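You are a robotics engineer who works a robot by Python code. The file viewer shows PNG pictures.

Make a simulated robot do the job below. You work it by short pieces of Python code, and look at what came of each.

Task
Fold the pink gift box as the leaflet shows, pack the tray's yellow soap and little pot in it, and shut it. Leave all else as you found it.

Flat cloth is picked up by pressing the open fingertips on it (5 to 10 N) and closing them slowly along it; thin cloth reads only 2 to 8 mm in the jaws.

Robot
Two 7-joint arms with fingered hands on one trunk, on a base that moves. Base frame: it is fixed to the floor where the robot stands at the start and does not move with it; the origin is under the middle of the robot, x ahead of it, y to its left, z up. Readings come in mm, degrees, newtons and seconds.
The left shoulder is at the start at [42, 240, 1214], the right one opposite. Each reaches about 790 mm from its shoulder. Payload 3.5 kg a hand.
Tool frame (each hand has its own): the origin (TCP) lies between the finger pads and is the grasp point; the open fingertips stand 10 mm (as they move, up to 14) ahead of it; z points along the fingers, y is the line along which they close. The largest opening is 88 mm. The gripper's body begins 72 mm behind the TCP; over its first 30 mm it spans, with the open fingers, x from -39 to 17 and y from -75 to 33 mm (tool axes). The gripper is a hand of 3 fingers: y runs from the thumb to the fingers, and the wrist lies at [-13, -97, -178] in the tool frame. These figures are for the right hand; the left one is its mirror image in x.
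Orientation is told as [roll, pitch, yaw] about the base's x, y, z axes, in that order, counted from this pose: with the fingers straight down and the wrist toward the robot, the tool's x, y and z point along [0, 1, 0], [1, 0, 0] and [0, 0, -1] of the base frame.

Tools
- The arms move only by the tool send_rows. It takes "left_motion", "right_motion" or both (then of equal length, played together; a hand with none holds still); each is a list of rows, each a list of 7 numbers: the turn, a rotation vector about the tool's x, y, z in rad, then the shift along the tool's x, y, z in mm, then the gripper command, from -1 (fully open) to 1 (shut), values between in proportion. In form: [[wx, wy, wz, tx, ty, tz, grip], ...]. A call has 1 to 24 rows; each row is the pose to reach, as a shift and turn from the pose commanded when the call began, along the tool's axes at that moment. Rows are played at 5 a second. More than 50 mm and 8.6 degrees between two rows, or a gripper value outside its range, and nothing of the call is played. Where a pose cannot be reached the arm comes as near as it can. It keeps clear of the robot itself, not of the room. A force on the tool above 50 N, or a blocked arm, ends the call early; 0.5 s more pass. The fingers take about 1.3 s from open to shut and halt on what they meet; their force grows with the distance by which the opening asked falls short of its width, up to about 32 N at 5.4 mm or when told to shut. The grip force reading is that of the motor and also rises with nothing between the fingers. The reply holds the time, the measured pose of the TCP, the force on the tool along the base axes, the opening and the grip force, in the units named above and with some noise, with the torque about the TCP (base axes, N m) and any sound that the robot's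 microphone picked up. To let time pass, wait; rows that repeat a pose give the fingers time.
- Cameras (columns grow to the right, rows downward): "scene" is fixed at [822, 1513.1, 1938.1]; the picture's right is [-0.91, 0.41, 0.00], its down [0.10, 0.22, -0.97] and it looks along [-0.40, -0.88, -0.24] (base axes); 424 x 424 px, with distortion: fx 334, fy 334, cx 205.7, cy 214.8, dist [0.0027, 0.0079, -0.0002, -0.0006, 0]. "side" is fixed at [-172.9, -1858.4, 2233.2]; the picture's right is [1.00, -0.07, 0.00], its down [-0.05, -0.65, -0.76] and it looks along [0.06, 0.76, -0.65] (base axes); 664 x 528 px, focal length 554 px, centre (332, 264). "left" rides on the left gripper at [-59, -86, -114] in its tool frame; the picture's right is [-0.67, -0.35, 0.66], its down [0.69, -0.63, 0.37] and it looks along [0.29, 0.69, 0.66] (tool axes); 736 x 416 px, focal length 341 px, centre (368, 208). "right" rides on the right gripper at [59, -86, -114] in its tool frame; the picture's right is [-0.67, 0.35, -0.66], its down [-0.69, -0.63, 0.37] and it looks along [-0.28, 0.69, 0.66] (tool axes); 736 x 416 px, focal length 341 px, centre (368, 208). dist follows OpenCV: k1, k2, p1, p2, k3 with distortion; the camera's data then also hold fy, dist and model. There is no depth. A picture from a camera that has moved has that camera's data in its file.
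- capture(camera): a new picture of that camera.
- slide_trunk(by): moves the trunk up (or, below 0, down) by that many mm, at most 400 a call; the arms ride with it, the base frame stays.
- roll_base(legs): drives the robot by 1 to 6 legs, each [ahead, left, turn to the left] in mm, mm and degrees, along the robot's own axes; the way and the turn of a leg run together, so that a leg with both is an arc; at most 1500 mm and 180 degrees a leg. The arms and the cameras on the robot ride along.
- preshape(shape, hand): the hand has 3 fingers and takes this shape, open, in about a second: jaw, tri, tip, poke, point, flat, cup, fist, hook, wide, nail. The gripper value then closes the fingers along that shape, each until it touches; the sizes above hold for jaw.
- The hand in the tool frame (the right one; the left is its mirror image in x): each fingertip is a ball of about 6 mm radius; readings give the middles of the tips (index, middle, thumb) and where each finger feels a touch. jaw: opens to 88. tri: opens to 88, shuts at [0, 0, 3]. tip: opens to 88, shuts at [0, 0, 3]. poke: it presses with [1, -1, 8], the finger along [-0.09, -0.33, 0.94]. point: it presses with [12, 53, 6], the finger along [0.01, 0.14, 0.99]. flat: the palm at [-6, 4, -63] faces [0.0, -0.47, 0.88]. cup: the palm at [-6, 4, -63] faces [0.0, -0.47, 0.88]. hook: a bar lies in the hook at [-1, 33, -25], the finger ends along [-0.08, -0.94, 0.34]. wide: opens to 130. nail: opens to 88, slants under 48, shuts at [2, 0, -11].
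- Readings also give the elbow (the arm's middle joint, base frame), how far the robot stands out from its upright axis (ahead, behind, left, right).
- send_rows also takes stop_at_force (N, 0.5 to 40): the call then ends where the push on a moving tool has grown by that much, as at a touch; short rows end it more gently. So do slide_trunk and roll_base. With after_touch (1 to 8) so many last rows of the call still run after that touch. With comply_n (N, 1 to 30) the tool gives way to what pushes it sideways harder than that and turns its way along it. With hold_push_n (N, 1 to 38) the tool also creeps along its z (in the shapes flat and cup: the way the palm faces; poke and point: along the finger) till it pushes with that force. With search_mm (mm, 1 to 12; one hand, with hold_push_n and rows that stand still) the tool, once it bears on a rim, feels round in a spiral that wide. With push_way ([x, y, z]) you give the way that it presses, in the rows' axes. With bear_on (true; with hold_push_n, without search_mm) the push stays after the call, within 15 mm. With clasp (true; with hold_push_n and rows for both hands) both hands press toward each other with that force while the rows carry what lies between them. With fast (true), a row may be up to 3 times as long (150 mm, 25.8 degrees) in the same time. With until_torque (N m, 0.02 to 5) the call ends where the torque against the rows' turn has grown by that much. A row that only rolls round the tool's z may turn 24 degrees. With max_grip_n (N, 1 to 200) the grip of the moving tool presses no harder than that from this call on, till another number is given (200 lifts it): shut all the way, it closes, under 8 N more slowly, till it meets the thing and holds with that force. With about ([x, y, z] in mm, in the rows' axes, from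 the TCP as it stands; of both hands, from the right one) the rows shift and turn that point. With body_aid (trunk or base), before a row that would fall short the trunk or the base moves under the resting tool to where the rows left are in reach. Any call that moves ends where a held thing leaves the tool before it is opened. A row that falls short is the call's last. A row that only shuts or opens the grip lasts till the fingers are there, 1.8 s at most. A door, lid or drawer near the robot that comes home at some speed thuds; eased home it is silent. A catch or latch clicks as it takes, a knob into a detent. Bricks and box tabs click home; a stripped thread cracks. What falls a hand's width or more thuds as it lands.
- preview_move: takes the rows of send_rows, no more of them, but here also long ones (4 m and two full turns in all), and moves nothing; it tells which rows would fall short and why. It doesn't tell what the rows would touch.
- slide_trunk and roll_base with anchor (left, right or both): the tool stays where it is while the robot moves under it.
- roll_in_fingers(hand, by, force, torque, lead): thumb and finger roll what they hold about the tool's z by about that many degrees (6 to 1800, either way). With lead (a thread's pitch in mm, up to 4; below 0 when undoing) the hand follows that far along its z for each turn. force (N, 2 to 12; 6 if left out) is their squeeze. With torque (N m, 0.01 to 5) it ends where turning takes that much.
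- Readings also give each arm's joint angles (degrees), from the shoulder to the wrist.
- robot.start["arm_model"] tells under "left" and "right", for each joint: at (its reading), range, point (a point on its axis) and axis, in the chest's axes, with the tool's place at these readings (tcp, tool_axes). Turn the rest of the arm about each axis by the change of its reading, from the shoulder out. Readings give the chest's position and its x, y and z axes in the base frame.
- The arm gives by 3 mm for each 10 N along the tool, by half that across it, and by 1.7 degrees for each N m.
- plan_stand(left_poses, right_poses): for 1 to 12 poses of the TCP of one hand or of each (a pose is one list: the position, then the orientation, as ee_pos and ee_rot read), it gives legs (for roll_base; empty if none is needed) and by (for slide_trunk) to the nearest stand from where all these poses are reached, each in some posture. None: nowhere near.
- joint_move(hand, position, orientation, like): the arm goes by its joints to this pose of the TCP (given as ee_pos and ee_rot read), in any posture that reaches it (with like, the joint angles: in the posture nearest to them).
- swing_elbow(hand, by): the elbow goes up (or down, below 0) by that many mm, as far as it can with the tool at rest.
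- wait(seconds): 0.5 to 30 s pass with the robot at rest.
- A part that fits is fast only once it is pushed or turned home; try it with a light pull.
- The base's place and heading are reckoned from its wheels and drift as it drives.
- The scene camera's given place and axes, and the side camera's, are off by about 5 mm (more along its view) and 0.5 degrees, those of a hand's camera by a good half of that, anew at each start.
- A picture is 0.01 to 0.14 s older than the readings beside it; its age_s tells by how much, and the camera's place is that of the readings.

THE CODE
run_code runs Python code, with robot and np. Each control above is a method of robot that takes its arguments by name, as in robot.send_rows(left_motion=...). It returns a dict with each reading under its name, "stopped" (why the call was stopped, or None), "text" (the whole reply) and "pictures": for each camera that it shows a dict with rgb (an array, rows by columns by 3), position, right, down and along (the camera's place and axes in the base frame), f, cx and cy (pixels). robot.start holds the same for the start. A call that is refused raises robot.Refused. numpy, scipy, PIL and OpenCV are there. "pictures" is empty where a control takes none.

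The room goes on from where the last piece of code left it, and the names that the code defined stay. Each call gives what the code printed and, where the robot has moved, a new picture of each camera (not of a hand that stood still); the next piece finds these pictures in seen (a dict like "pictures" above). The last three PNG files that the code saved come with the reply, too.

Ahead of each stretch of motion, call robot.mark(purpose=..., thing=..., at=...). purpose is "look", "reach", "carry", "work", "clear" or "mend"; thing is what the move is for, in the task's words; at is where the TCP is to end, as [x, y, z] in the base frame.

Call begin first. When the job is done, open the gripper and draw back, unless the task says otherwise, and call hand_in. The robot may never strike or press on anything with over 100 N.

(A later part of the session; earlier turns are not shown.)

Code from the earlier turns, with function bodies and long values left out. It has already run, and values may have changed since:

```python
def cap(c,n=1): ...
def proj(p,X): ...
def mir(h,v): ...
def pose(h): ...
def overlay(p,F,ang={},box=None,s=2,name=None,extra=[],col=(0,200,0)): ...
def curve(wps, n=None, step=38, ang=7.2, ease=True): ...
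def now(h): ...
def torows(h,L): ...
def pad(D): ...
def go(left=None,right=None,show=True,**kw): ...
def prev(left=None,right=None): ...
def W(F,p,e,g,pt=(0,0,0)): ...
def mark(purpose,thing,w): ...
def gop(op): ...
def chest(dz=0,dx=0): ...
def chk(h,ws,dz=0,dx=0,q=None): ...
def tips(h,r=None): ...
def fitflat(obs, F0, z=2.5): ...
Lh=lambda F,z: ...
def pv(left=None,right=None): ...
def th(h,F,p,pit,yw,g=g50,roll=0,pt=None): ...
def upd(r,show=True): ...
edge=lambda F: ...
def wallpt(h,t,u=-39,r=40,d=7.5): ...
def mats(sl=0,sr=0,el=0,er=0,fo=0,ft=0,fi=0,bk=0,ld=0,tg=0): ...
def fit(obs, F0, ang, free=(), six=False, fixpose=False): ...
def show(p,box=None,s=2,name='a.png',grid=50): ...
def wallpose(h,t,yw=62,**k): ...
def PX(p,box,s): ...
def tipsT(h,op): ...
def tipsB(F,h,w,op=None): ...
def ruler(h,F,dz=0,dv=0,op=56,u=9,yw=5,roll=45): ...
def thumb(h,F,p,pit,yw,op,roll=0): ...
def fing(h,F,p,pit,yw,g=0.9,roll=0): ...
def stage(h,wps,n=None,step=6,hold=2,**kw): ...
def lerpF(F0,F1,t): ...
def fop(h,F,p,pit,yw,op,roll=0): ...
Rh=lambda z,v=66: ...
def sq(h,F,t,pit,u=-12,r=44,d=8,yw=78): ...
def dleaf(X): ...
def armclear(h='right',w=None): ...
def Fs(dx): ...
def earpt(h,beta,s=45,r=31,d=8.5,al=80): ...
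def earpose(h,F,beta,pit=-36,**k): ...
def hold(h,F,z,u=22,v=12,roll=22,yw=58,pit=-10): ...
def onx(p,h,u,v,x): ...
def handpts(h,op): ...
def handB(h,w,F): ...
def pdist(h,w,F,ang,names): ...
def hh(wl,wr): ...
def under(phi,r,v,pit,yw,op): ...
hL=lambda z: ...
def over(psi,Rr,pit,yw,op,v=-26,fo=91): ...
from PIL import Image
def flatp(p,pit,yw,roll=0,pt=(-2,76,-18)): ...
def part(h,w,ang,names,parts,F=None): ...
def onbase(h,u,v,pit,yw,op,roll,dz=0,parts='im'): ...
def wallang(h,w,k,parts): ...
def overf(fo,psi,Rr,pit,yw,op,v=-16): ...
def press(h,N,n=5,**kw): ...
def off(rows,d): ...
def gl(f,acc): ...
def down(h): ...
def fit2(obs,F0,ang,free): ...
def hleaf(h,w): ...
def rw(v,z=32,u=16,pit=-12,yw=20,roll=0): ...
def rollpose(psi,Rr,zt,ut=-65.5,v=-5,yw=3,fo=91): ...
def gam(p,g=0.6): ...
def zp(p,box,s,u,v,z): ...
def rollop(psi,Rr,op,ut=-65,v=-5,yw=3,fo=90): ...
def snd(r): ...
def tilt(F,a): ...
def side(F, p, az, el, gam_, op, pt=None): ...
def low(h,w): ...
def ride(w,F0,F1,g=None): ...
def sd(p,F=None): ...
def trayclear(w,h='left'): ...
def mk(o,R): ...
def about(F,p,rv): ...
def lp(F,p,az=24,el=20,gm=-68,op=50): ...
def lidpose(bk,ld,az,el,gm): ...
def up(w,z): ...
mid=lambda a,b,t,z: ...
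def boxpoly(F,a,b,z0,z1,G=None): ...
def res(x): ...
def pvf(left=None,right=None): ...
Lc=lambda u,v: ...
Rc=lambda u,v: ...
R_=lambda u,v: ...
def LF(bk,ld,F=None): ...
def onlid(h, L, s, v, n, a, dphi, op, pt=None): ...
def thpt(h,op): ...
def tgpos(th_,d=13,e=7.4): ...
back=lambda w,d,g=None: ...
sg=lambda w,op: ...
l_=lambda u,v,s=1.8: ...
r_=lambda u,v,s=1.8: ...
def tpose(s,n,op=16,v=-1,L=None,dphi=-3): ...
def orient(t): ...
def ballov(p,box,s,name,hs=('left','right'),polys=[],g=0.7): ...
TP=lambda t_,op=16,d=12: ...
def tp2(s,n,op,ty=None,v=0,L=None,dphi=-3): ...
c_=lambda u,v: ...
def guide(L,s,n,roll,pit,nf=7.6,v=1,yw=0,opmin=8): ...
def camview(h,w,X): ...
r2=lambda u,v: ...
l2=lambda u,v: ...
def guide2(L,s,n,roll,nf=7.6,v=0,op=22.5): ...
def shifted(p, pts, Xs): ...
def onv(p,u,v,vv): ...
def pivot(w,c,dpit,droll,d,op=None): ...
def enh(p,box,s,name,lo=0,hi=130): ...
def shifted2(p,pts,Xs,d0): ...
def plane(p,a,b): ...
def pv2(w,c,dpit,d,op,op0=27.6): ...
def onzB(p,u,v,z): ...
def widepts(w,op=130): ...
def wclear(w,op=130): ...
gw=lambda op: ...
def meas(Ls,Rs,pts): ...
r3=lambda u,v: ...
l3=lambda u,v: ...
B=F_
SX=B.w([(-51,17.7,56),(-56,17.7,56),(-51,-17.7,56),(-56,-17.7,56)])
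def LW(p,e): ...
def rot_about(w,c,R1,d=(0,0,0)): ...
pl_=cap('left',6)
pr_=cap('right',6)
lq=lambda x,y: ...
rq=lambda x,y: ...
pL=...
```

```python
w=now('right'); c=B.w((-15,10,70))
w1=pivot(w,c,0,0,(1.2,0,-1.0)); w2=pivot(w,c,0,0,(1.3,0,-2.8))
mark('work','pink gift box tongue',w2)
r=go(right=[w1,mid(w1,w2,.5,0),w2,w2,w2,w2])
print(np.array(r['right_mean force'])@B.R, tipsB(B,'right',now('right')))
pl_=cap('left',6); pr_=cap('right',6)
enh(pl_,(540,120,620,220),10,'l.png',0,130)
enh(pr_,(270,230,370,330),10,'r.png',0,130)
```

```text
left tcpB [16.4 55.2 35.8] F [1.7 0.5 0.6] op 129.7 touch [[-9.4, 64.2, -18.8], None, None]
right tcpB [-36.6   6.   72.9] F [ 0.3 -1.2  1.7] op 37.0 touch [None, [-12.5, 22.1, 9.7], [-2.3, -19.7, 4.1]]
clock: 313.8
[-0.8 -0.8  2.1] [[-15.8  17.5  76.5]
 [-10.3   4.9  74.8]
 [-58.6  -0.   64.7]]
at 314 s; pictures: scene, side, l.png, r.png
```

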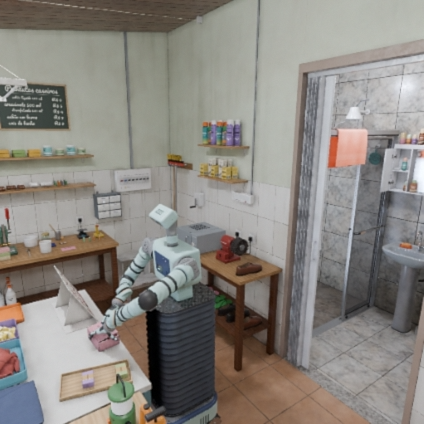

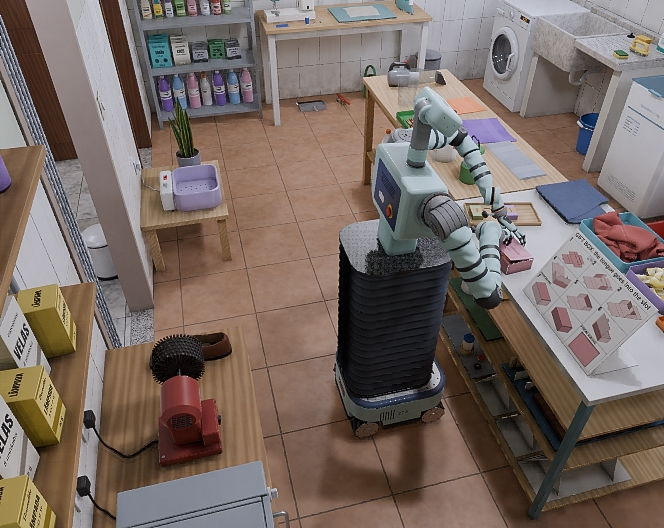

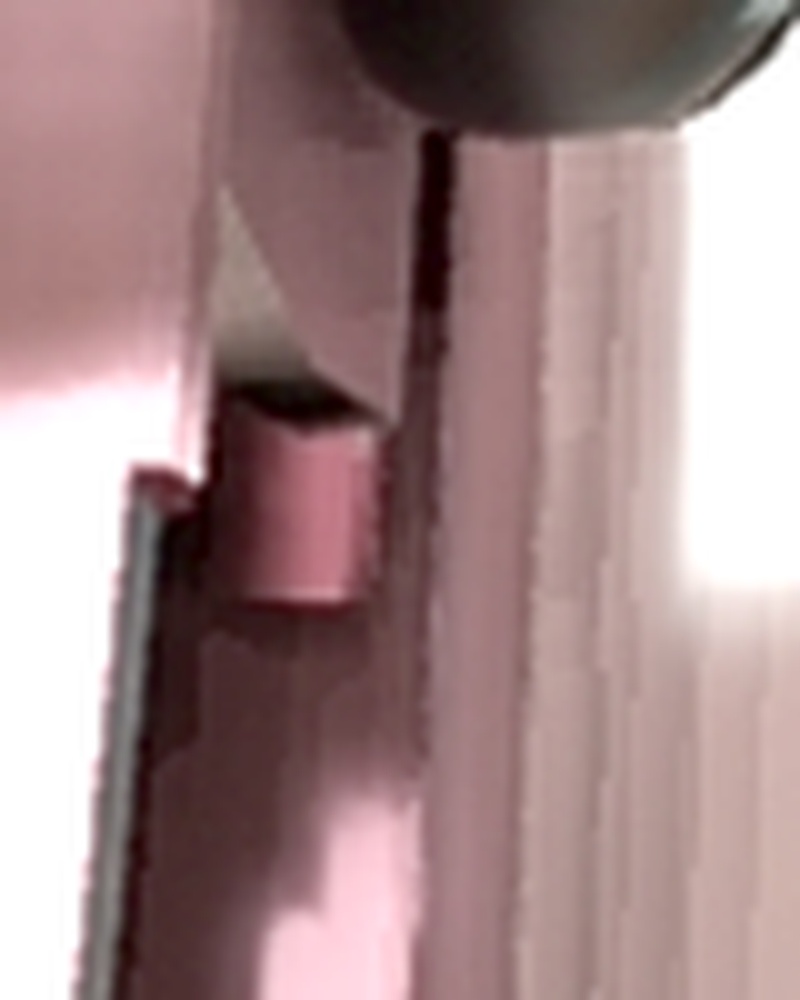

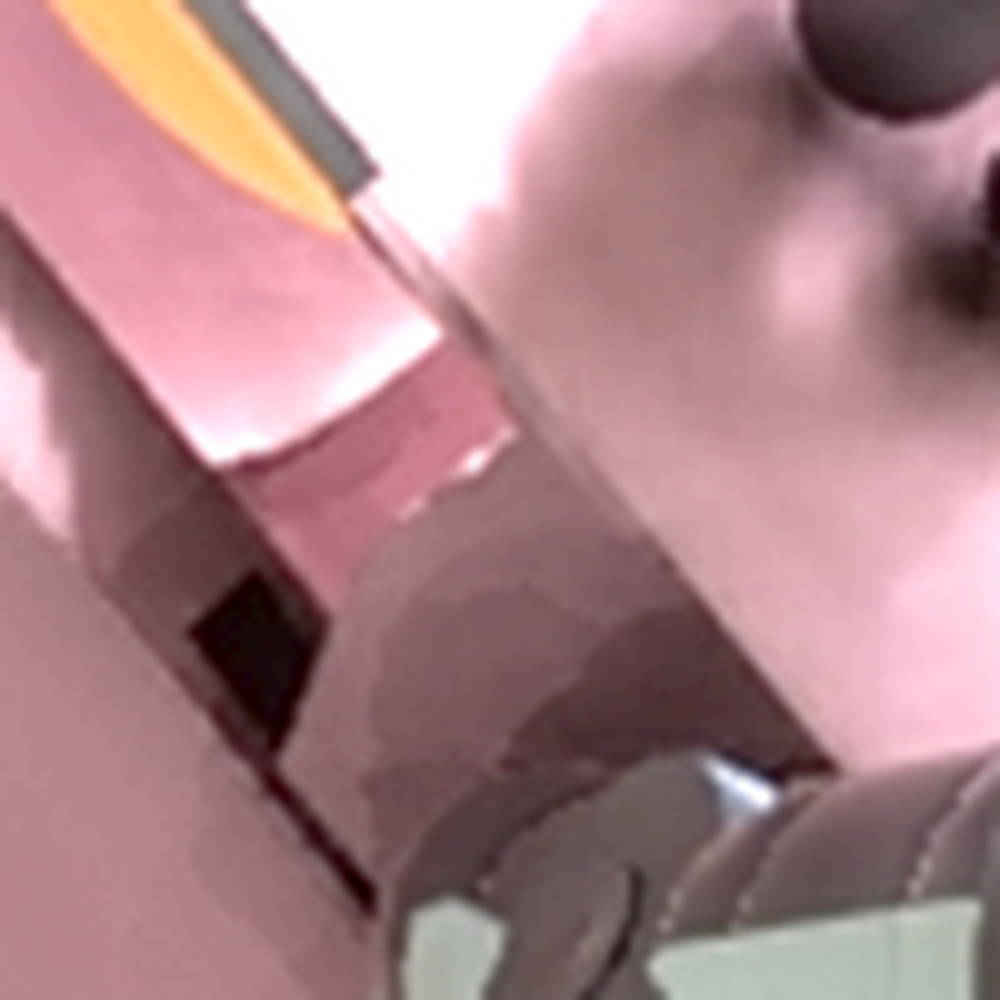

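```python
pL,pR=meas([(205,602),(365,602)],[(255,570),(190,632)],[('tip outer',(395,425),(272,762)),('knee',(312,365),(395,520)),('root',(220,185),(520,430)),('lid notch',(133,467),(380,173))])
print(onv(pL,*lq(395,425)[1:],10.4),onv(pL,*lq(305,435)[1:],10.4))
print(np.array(r['left_mean force'])@B.R)
```

```text
shift [2.5 0.9 6.9] 0.13839420536058356
shift [0.7 0.5 1.3] 0.08395669073495426
tip outer [-56.5  11.   56.1] [0.4, 0.4]
knee [-54.8  16.2  67.5] [0.3, 0.3]
root [-53.2  15.5  74.8] [0.4, 0.4]
lid notch [-52.   27.   76.4] [0.3, 0.3]
[-56.3  10.4  55.8] [-53.6  10.4  55.5]
[1.6 0.4 0.1]
at 314 s; pictures: none, as the robot has not moved
```

```python
w=now('right'); c=B.w((-15,10,70))
rows=[pivot(w,c,0,0,(du,0,0)) for du in (0.3,0.5,0.65,0.8,0.9,0.9)]
mark('work','pink gift box tongue',pivot(w,c,0,0,(0.9,0,-3)))
r=go(right=rows,hold_push_n=4.5,bear_on=True,push_way=down('right'))
print(np.array(r.get('right_mean force',[0,0,0]))@B.R, tipsB(B,'right',now('right')))
pl_=cap('left',6); pr_=cap('right',6)
enh(pl_,(540,120,620,220),10,'l.png',0,130)
enh(pr_,(270,230,370,330),10,'r.png',0,130)
```

```text
left tcpB [16.3 55.1 35.8] F [1.9 0.3 0.4] op 130.2 touch [[-8.9, 65.3, -18.8], None, None]
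right tcpB [-35.6   5.3  72.5] F [-3.  -0.4  5.2] op 36.5 touch [None, [-11.5, 22.0, 10.0], [-1.4, -21.1, 4.9]]
clock: 315.5
[0. 0. 0.] [[-14.7  16.8  76.1]
 [ -9.2   4.2  74.4]
 [-57.6  -0.7  64.3]]
at 316 s; pictures: scene, side, l.png, r.png
```

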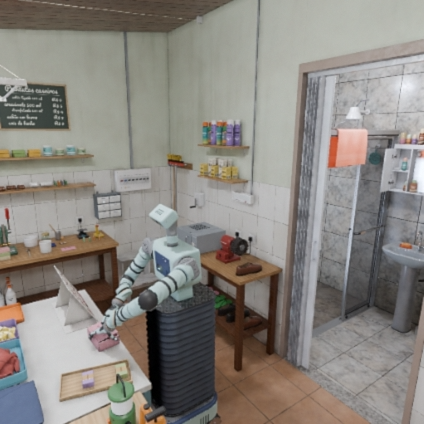

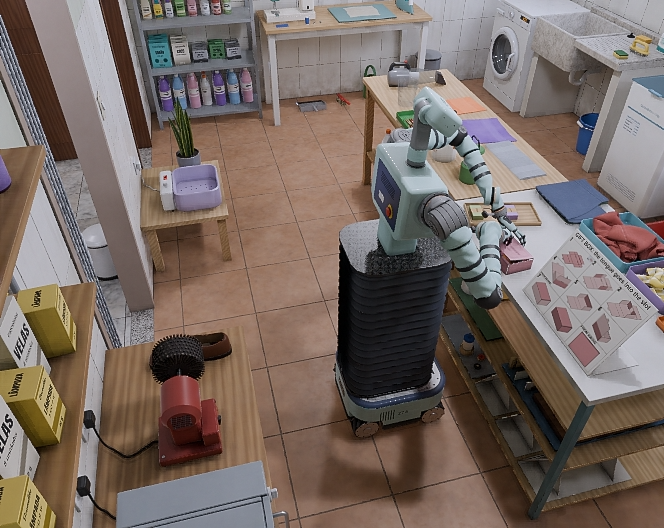

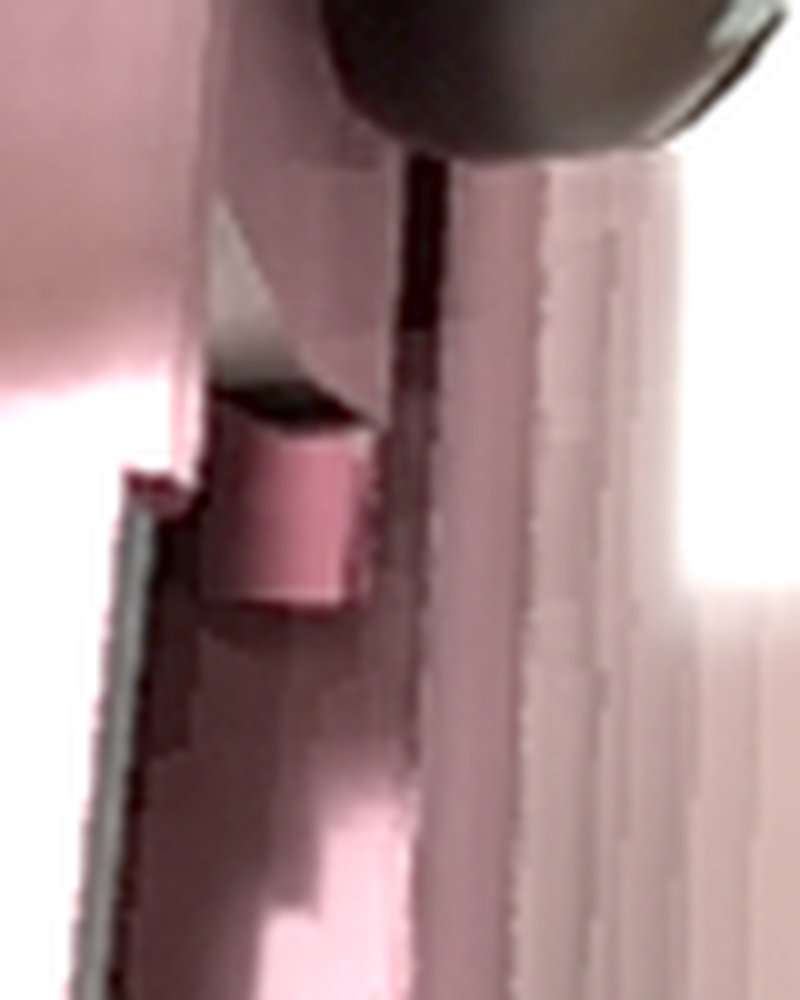

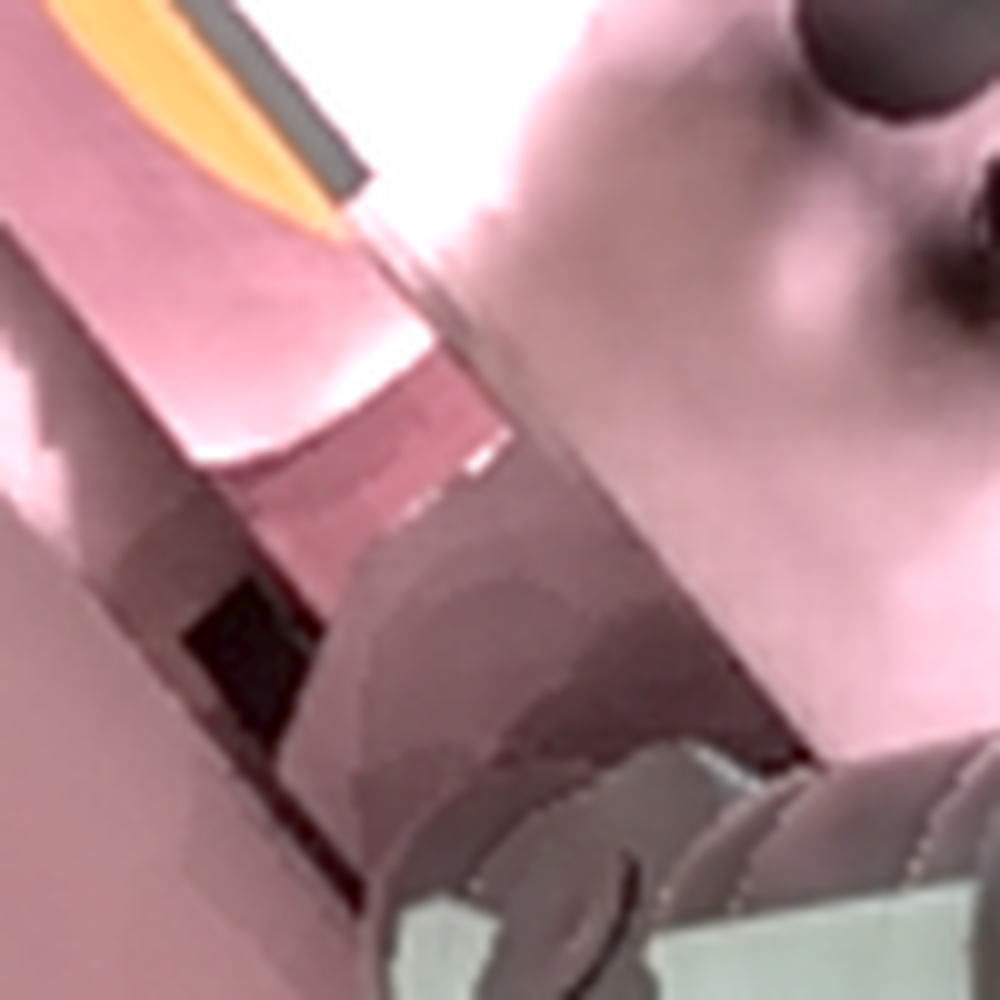

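```python
w=now('right'); c=B.w((-15,10,70))
rows=[pivot(w,c,0,0,(du,0,0)) for du in (0.3,0.55,0.8,1.0,1.0,1.0)]
mark('work','pink gift box tongue',pivot(w,c,0,0,(1,0,-3)))
r=go(right=rows,hold_push_n=4,bear_on=True,push_way=down('right'))
print(np.array(r.get('right_mean force',[0,0,0]))@B.R, tipsB(B,'right',now('right')))
pl_=cap('left',6); pr_=cap('right',6)
enh(pl_,(540,120,620,220),10,'l.png',0,130)
enh(pr_,(270,230,370,330),10,'r.png',0,130)
```

```text
left tcpB [16.4 55.1 36.1] F [1.7 0.6 0.1] op 129.0 touch [[-7.9, 65.2, -18.0], None, None]
right tcpB [-35.4   6.8  71. ] F [-3.   0.2  2. ] op 36.0 touch [None, [-12.9, 23.3, 9.9], [-0.9, -19.5, 3.4]]
clock: 317.0
[-3.5  0.1  2.6] [[-14.6  18.3  74.6]
 [ -9.    5.7  72.9]
 [-57.4   0.8  62.8]]
at 317 s; pictures: scene, side, l.png, r.png
```

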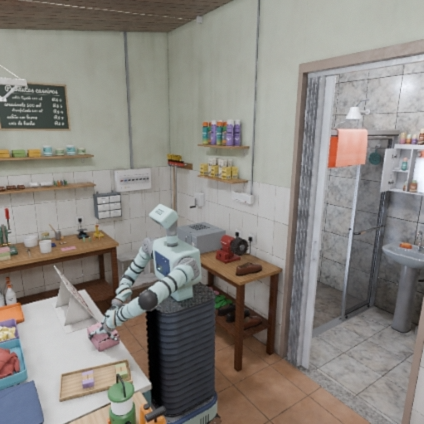

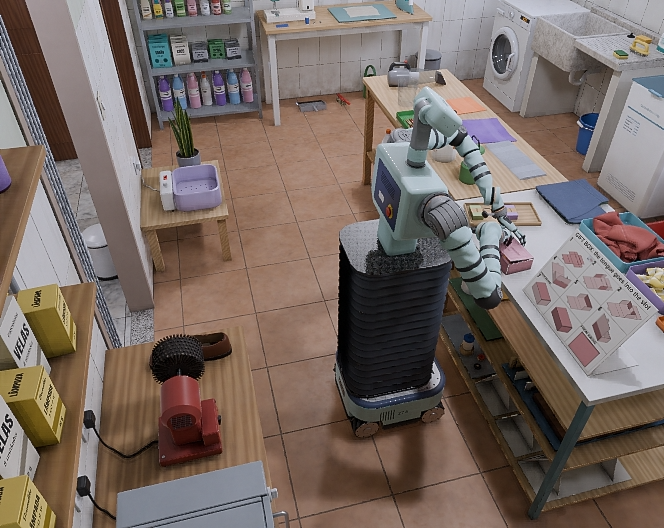

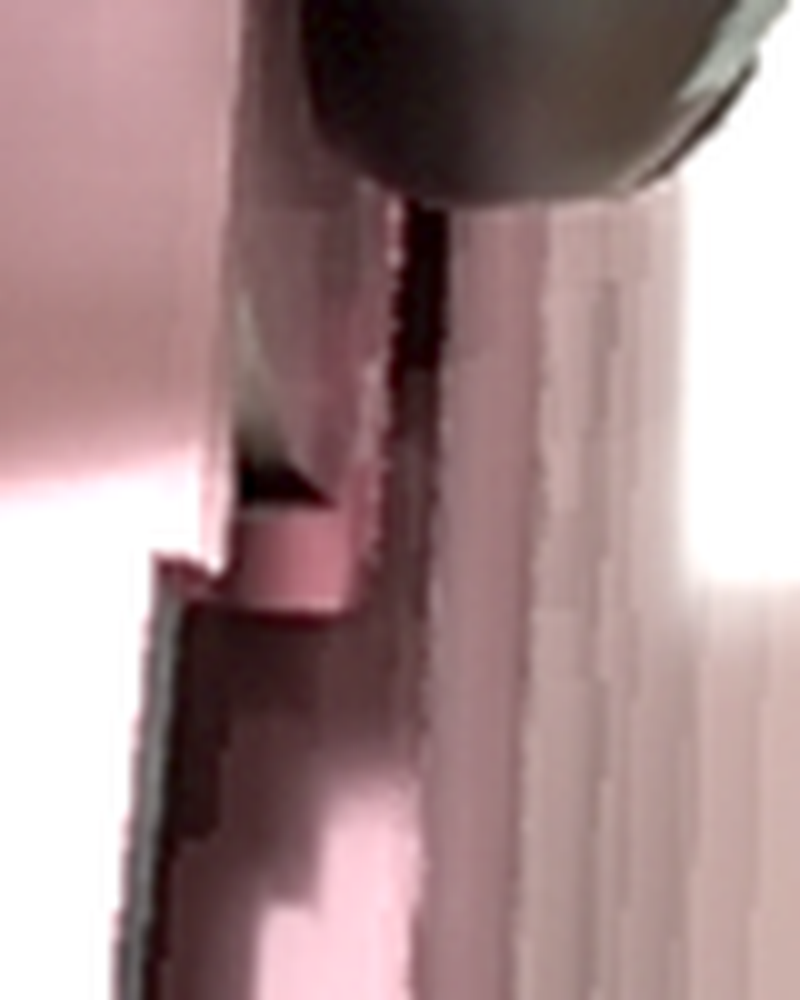

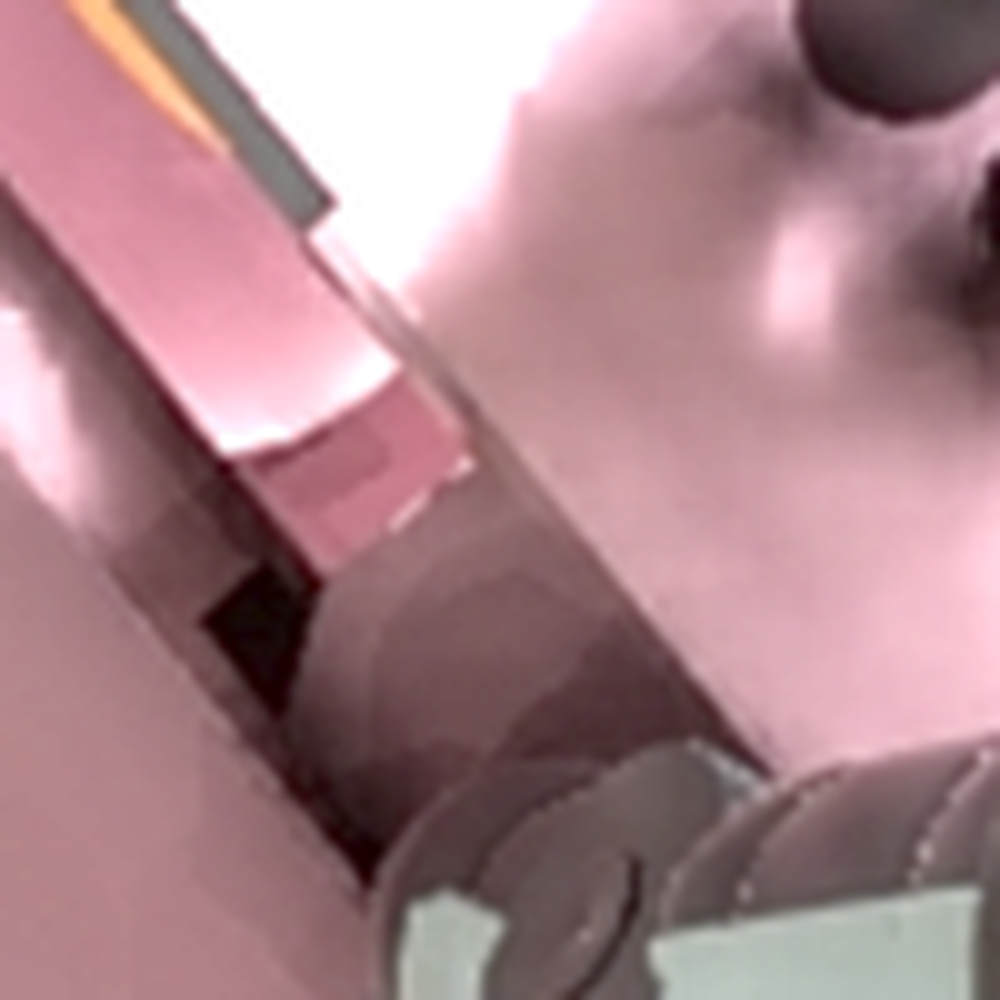

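```python
pL,pR=meas([(205,612),(360,612)],[(268,560),(202,622)],[('lid notch',(155,553),(335,203))])
w=now('right'); tp=tipsB(B,'right',w); c=B.w(tp[1]-[0,0,6.3])
w1=pivot(w,c,4.5,0,(-1.2,0,-3.8))
mark('work','pink gift box lid',w1)
rows=curve([w,w1],n=5)+[w1,w1]
r=go(right=rows,stop_at_force=8)
print(np.array(r.get('right_mean force',[0,0,0]))@B.R, tipsB(B,'right',now('right')))
pl_=cap('left',6); pr_=cap('right',6)
enh(pl_,(540,120,620,220),10,'l.png',0,130)
enh(pr_,(270,230,370,330),10,'r.png',0,130)
```

```text
shift [2.3 1.7 8.1] 0.18112604637014584
shift [ 1.4 -0.1  1.5] 0.07969099612270014
lid notch [-52.3  27.1  72.8] [0.4, 0.4]
left tcpB [16.3 55.1 35.8] F [ 1.7 -0.  -0.3] op 130.1 touch [[-9.0, 64.0, -19.3], None, None]
right tcpB [-36.2   4.5  69. ] F [-2.5 -0.7  5.4] op 36.2 touch [None, [-11.8, 23.0, 10.0], [-0.9, -19.8, 3.3]]
clock: 318.6
[-2.6 -1.2  5. ] [[-15.1  15.9  71.1]
 [ -9.8   3.3  69. ]
 [-58.8  -1.5  62.5]]
at 319 s; pictures: scene, right, side, l.png, r.png
```

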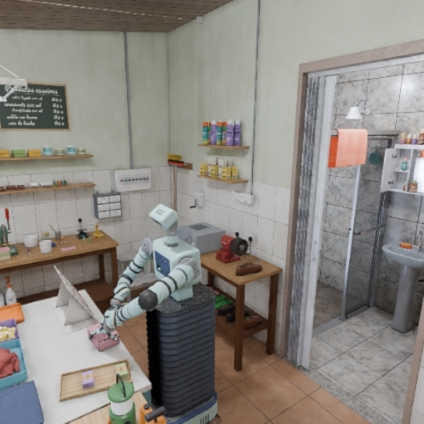

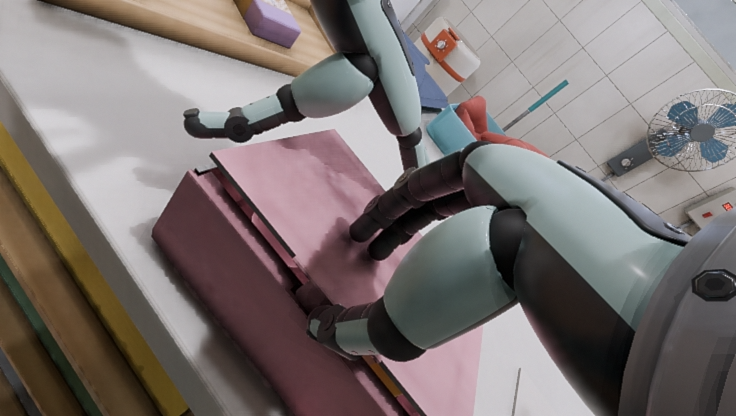

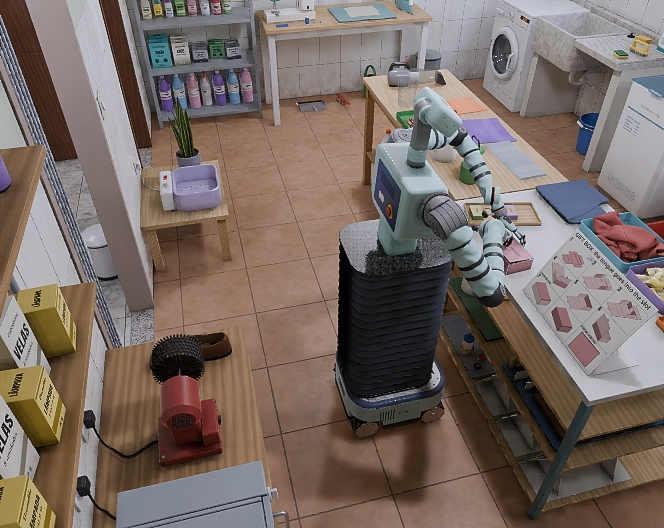

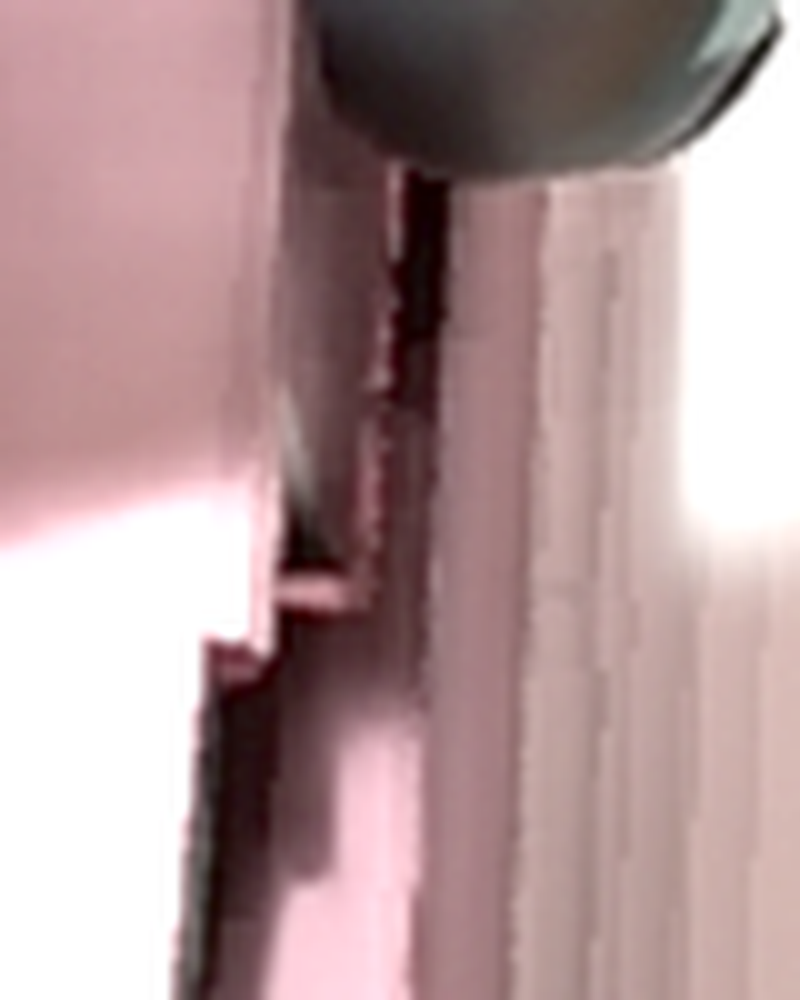

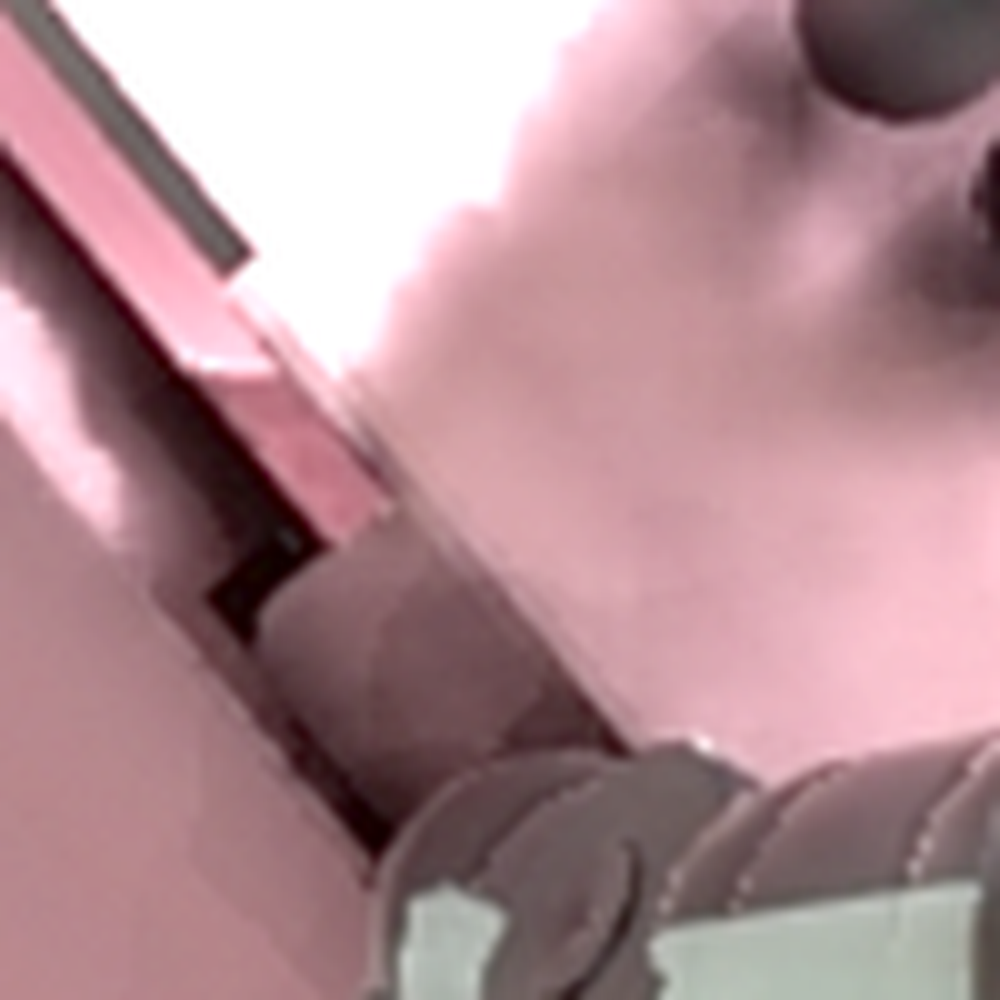

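```python
w=now('right'); tp=tipsB(B,'right',w); c=B.w(tp[1]-[0,0,6.3])
w1=pivot(w,c,4,0,(-2.8,0,-1.2)); w2=pivot(w,c,8,0,(-4.5,0,-3.5)); w3=pivot(w,c,10,0,(-5.0,0,-6))
for x in (w1,w2,w3): print(tipsB(B,'right',x))
mark('work','pink gift box lid',w3)
rows=curve([w,w1,w2,w3],n=8)+[w3,w3]
r=go(right=rows,stop_at_force=10)
print(np.array(r.get('right_mean force',[0,0,0]))@B.R, tipsB(B,'right',now('right')))
pl_=cap('left',6); pr_=cap('right',6)
enh(pl_,(540,120,620,220),10,'l.png',0,130)
enh(pr_,(180,120,420,360),4,'r.png',0,180)
```

```text
[[-17.3  15.9  70.3]
 [-12.1   3.3  67.7]
 [-61.4  -1.5  64.7]]
[[-18.4  15.9  68.3]
 [-13.4   3.3  65.4]
 [-62.8  -1.5  65.8]]
[[-18.6  15.9  65.9]
 [-13.7   3.3  62.9]
 [-63.   -1.5  65. ]]
left tcpB [16.  55.  35.8] F [-0.5 -0.1 -0.3] op 129.7 touch None
right tcpB [-40.6   7.9  67.2] F [ 1.7 -1.5  5.6] op 36.9 touch [None, [-13.0, 20.9, 8.7], None]
clock: 321.1
[ 1.6 -0.9  4.4] [[-19.3  19.1  65.8]
 [-14.5   6.3  62.9]
 [-64.    2.2  64.4]]
at 321 s; pictures: scene, right, side, l.png, r.png
```

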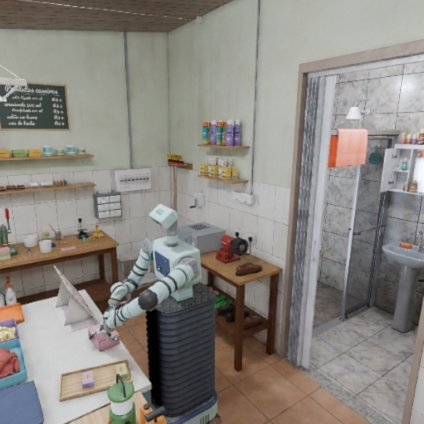

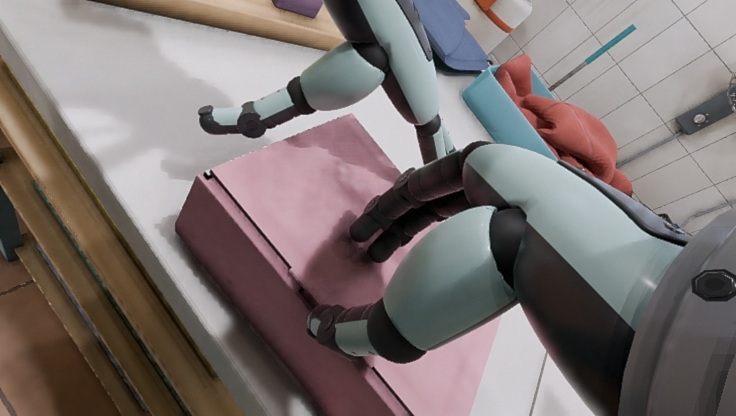

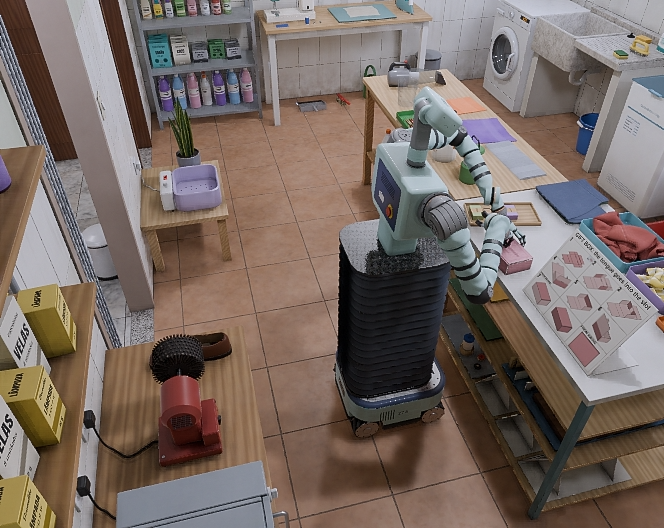

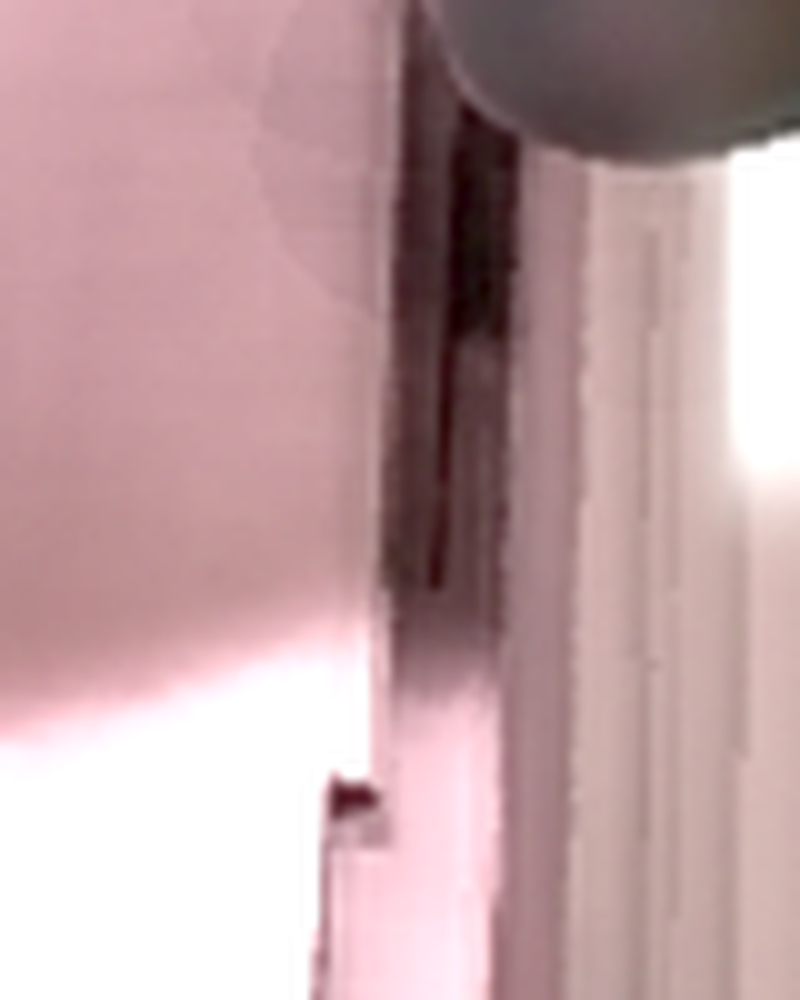

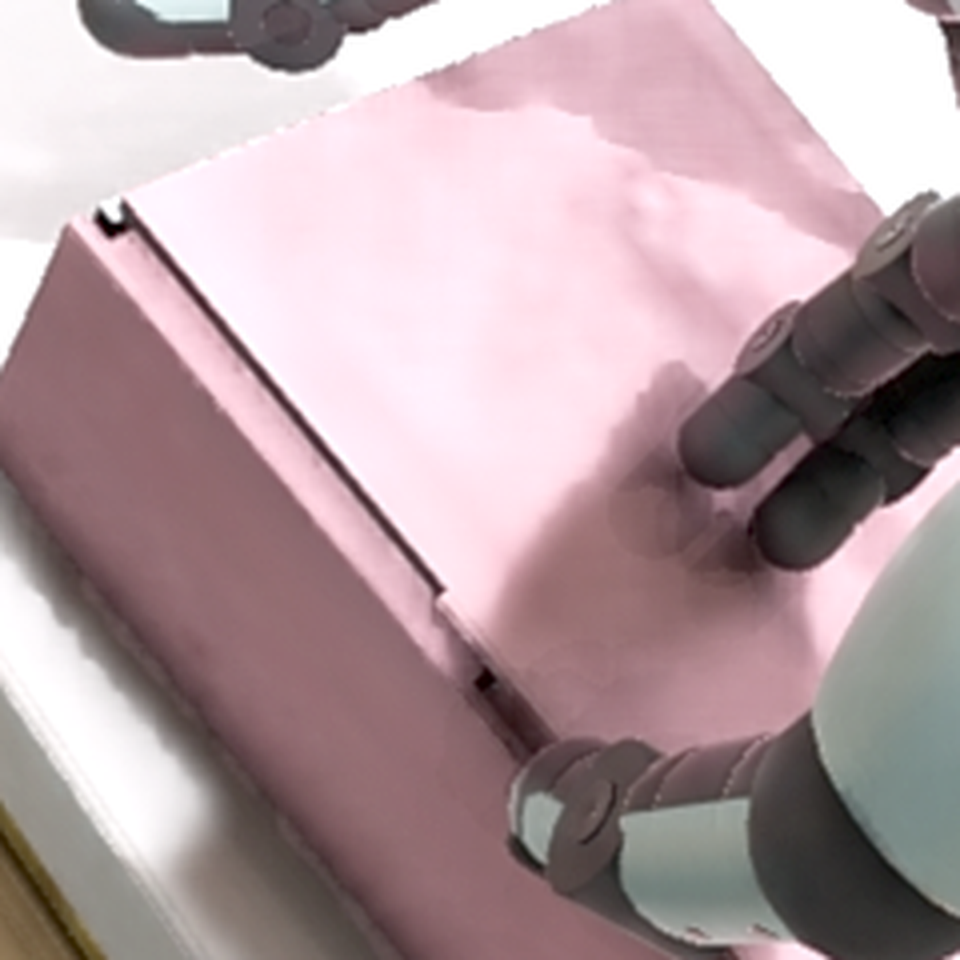

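```python
w=now('right'); mark('work','pink gift box lid',up(w,-2))
r=go(right=[w]*7,hold_push_n=13,push_way=down('right'))
print(np.array(r.get('right_mean force',[0,0,0]))@B.R, tipsB(B,'right',now('right')))
pl_=cap('left',6); pr_=cap('right',6)
Image.fromarray(pl_['rgb']).resize((1472,832),Image.LANCZOS).save('l.png')
enh(pr_,(150,100,500,416),3,'r.png',0,220)
```

```text
left tcpB [15.3 54.6 35.5] F [-0.3 -0.   0.3] op 129.7 touch None
right tcpB [-40.7   8.   67.3] F [ 1.1 -1.3 14.7] op 36.3 touch [None, [-13.3, 20.5, 8.4], None]
clock: 322.7
[ 1.4 -0.9 11.8] [[-19.4  19.2  65.9]
 [-14.6   6.5  63.1]
 [-64.1   2.3  64.5]]
at 323 s; pictures: scene, side, l.png, r.png
```

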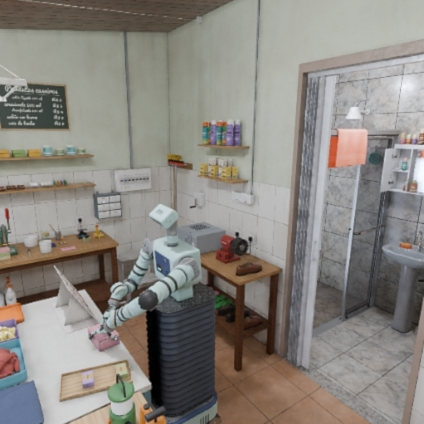

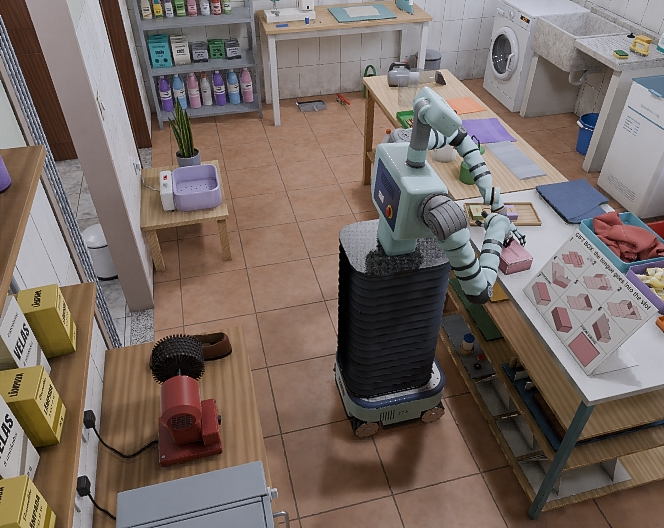

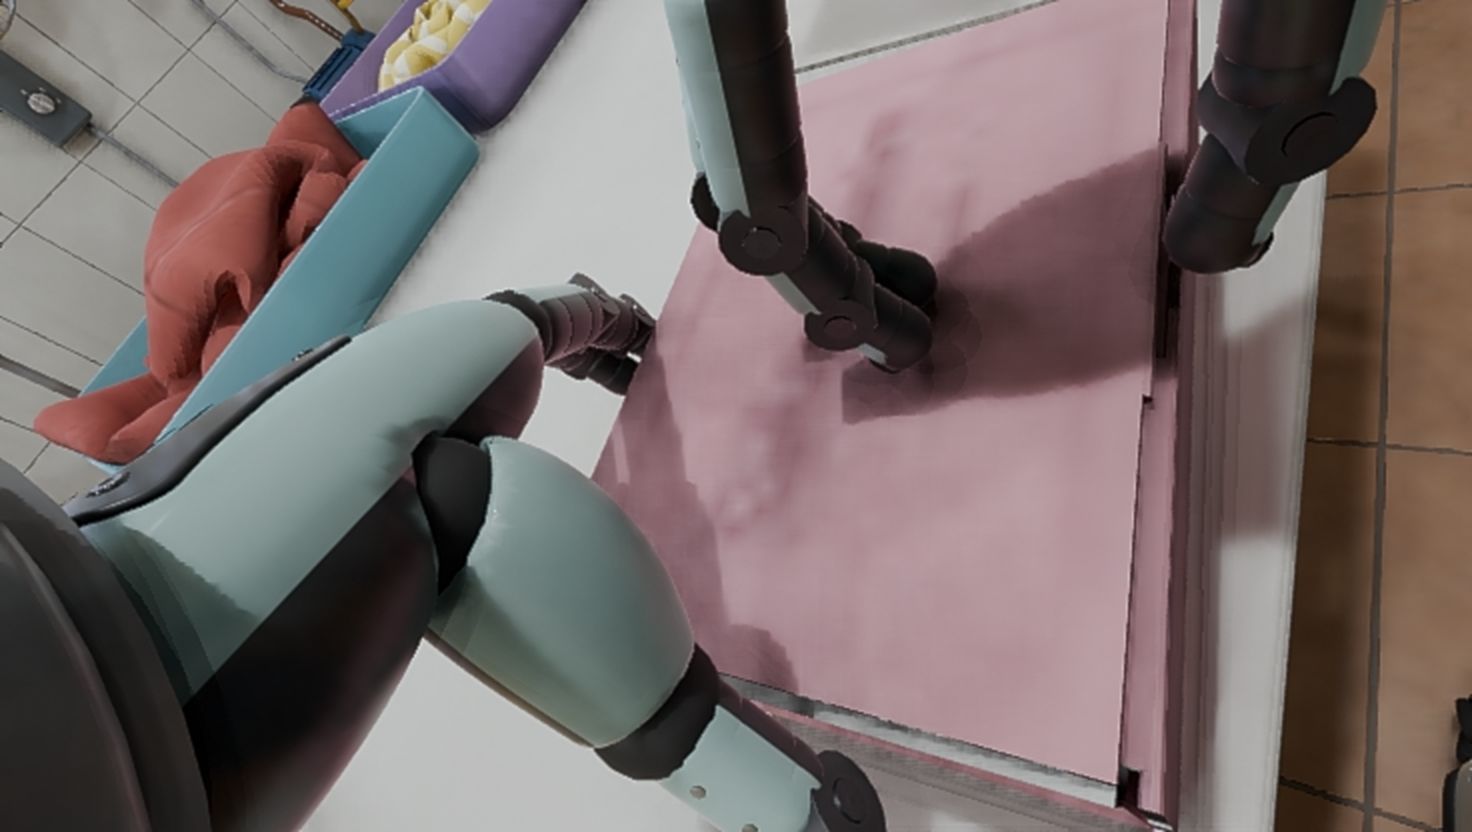

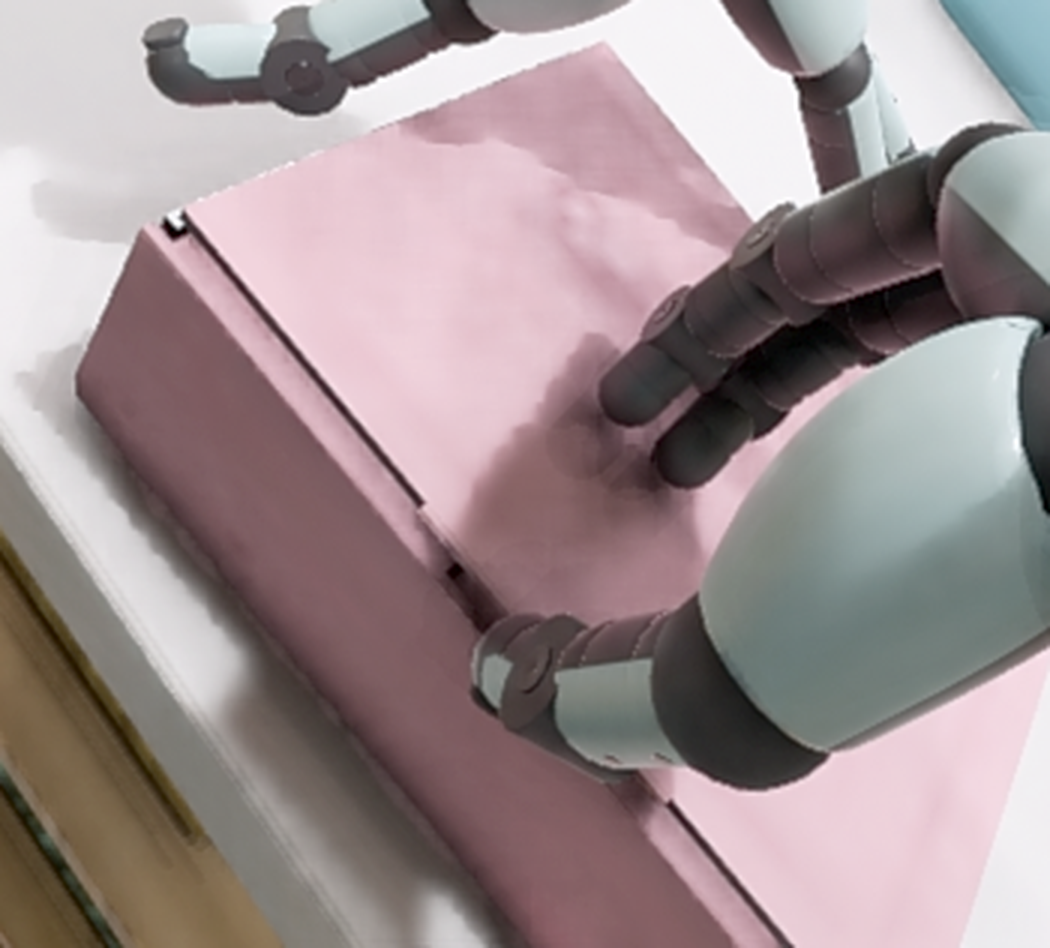

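```python
w=now('right'); w1=up(w,8.5); mark('clear','pink gift box lid',up(w,5))
r=go(right=[up(w,2.5),up(w,5),up(w,7),w1,w1,w1])
print(np.array(r.get('right_mean force',[0,0,0]))@B.R, tipsB(B,'right',now('right')))
pl0=pl_
pl_=cap('left',6); pr_=cap('right',6)
Image.fromarray(pl_['rgb']).resize((1472,832),Image.LANCZOS).save('l.png')
enh(pr_,(150,100,500,416),3,'r.png',0,220)
```

```text
left tcpB [16.  54.9 36.3] F [ 1.   0.2 -0.3] op 129.7 touch None
right tcpB [-40.9   8.7  69.5] F [-0.7  0.1 -0.6] op 37.4 touch None
clock: 324.3
[-0.1 -0.2  0.5] [[-19.7  19.9  67.9]
 [-14.9   7.2  64.9]
 [-64.3   2.9  67. ]]
at 324 s; pictures: scene, right, side, l.png, r.png
```

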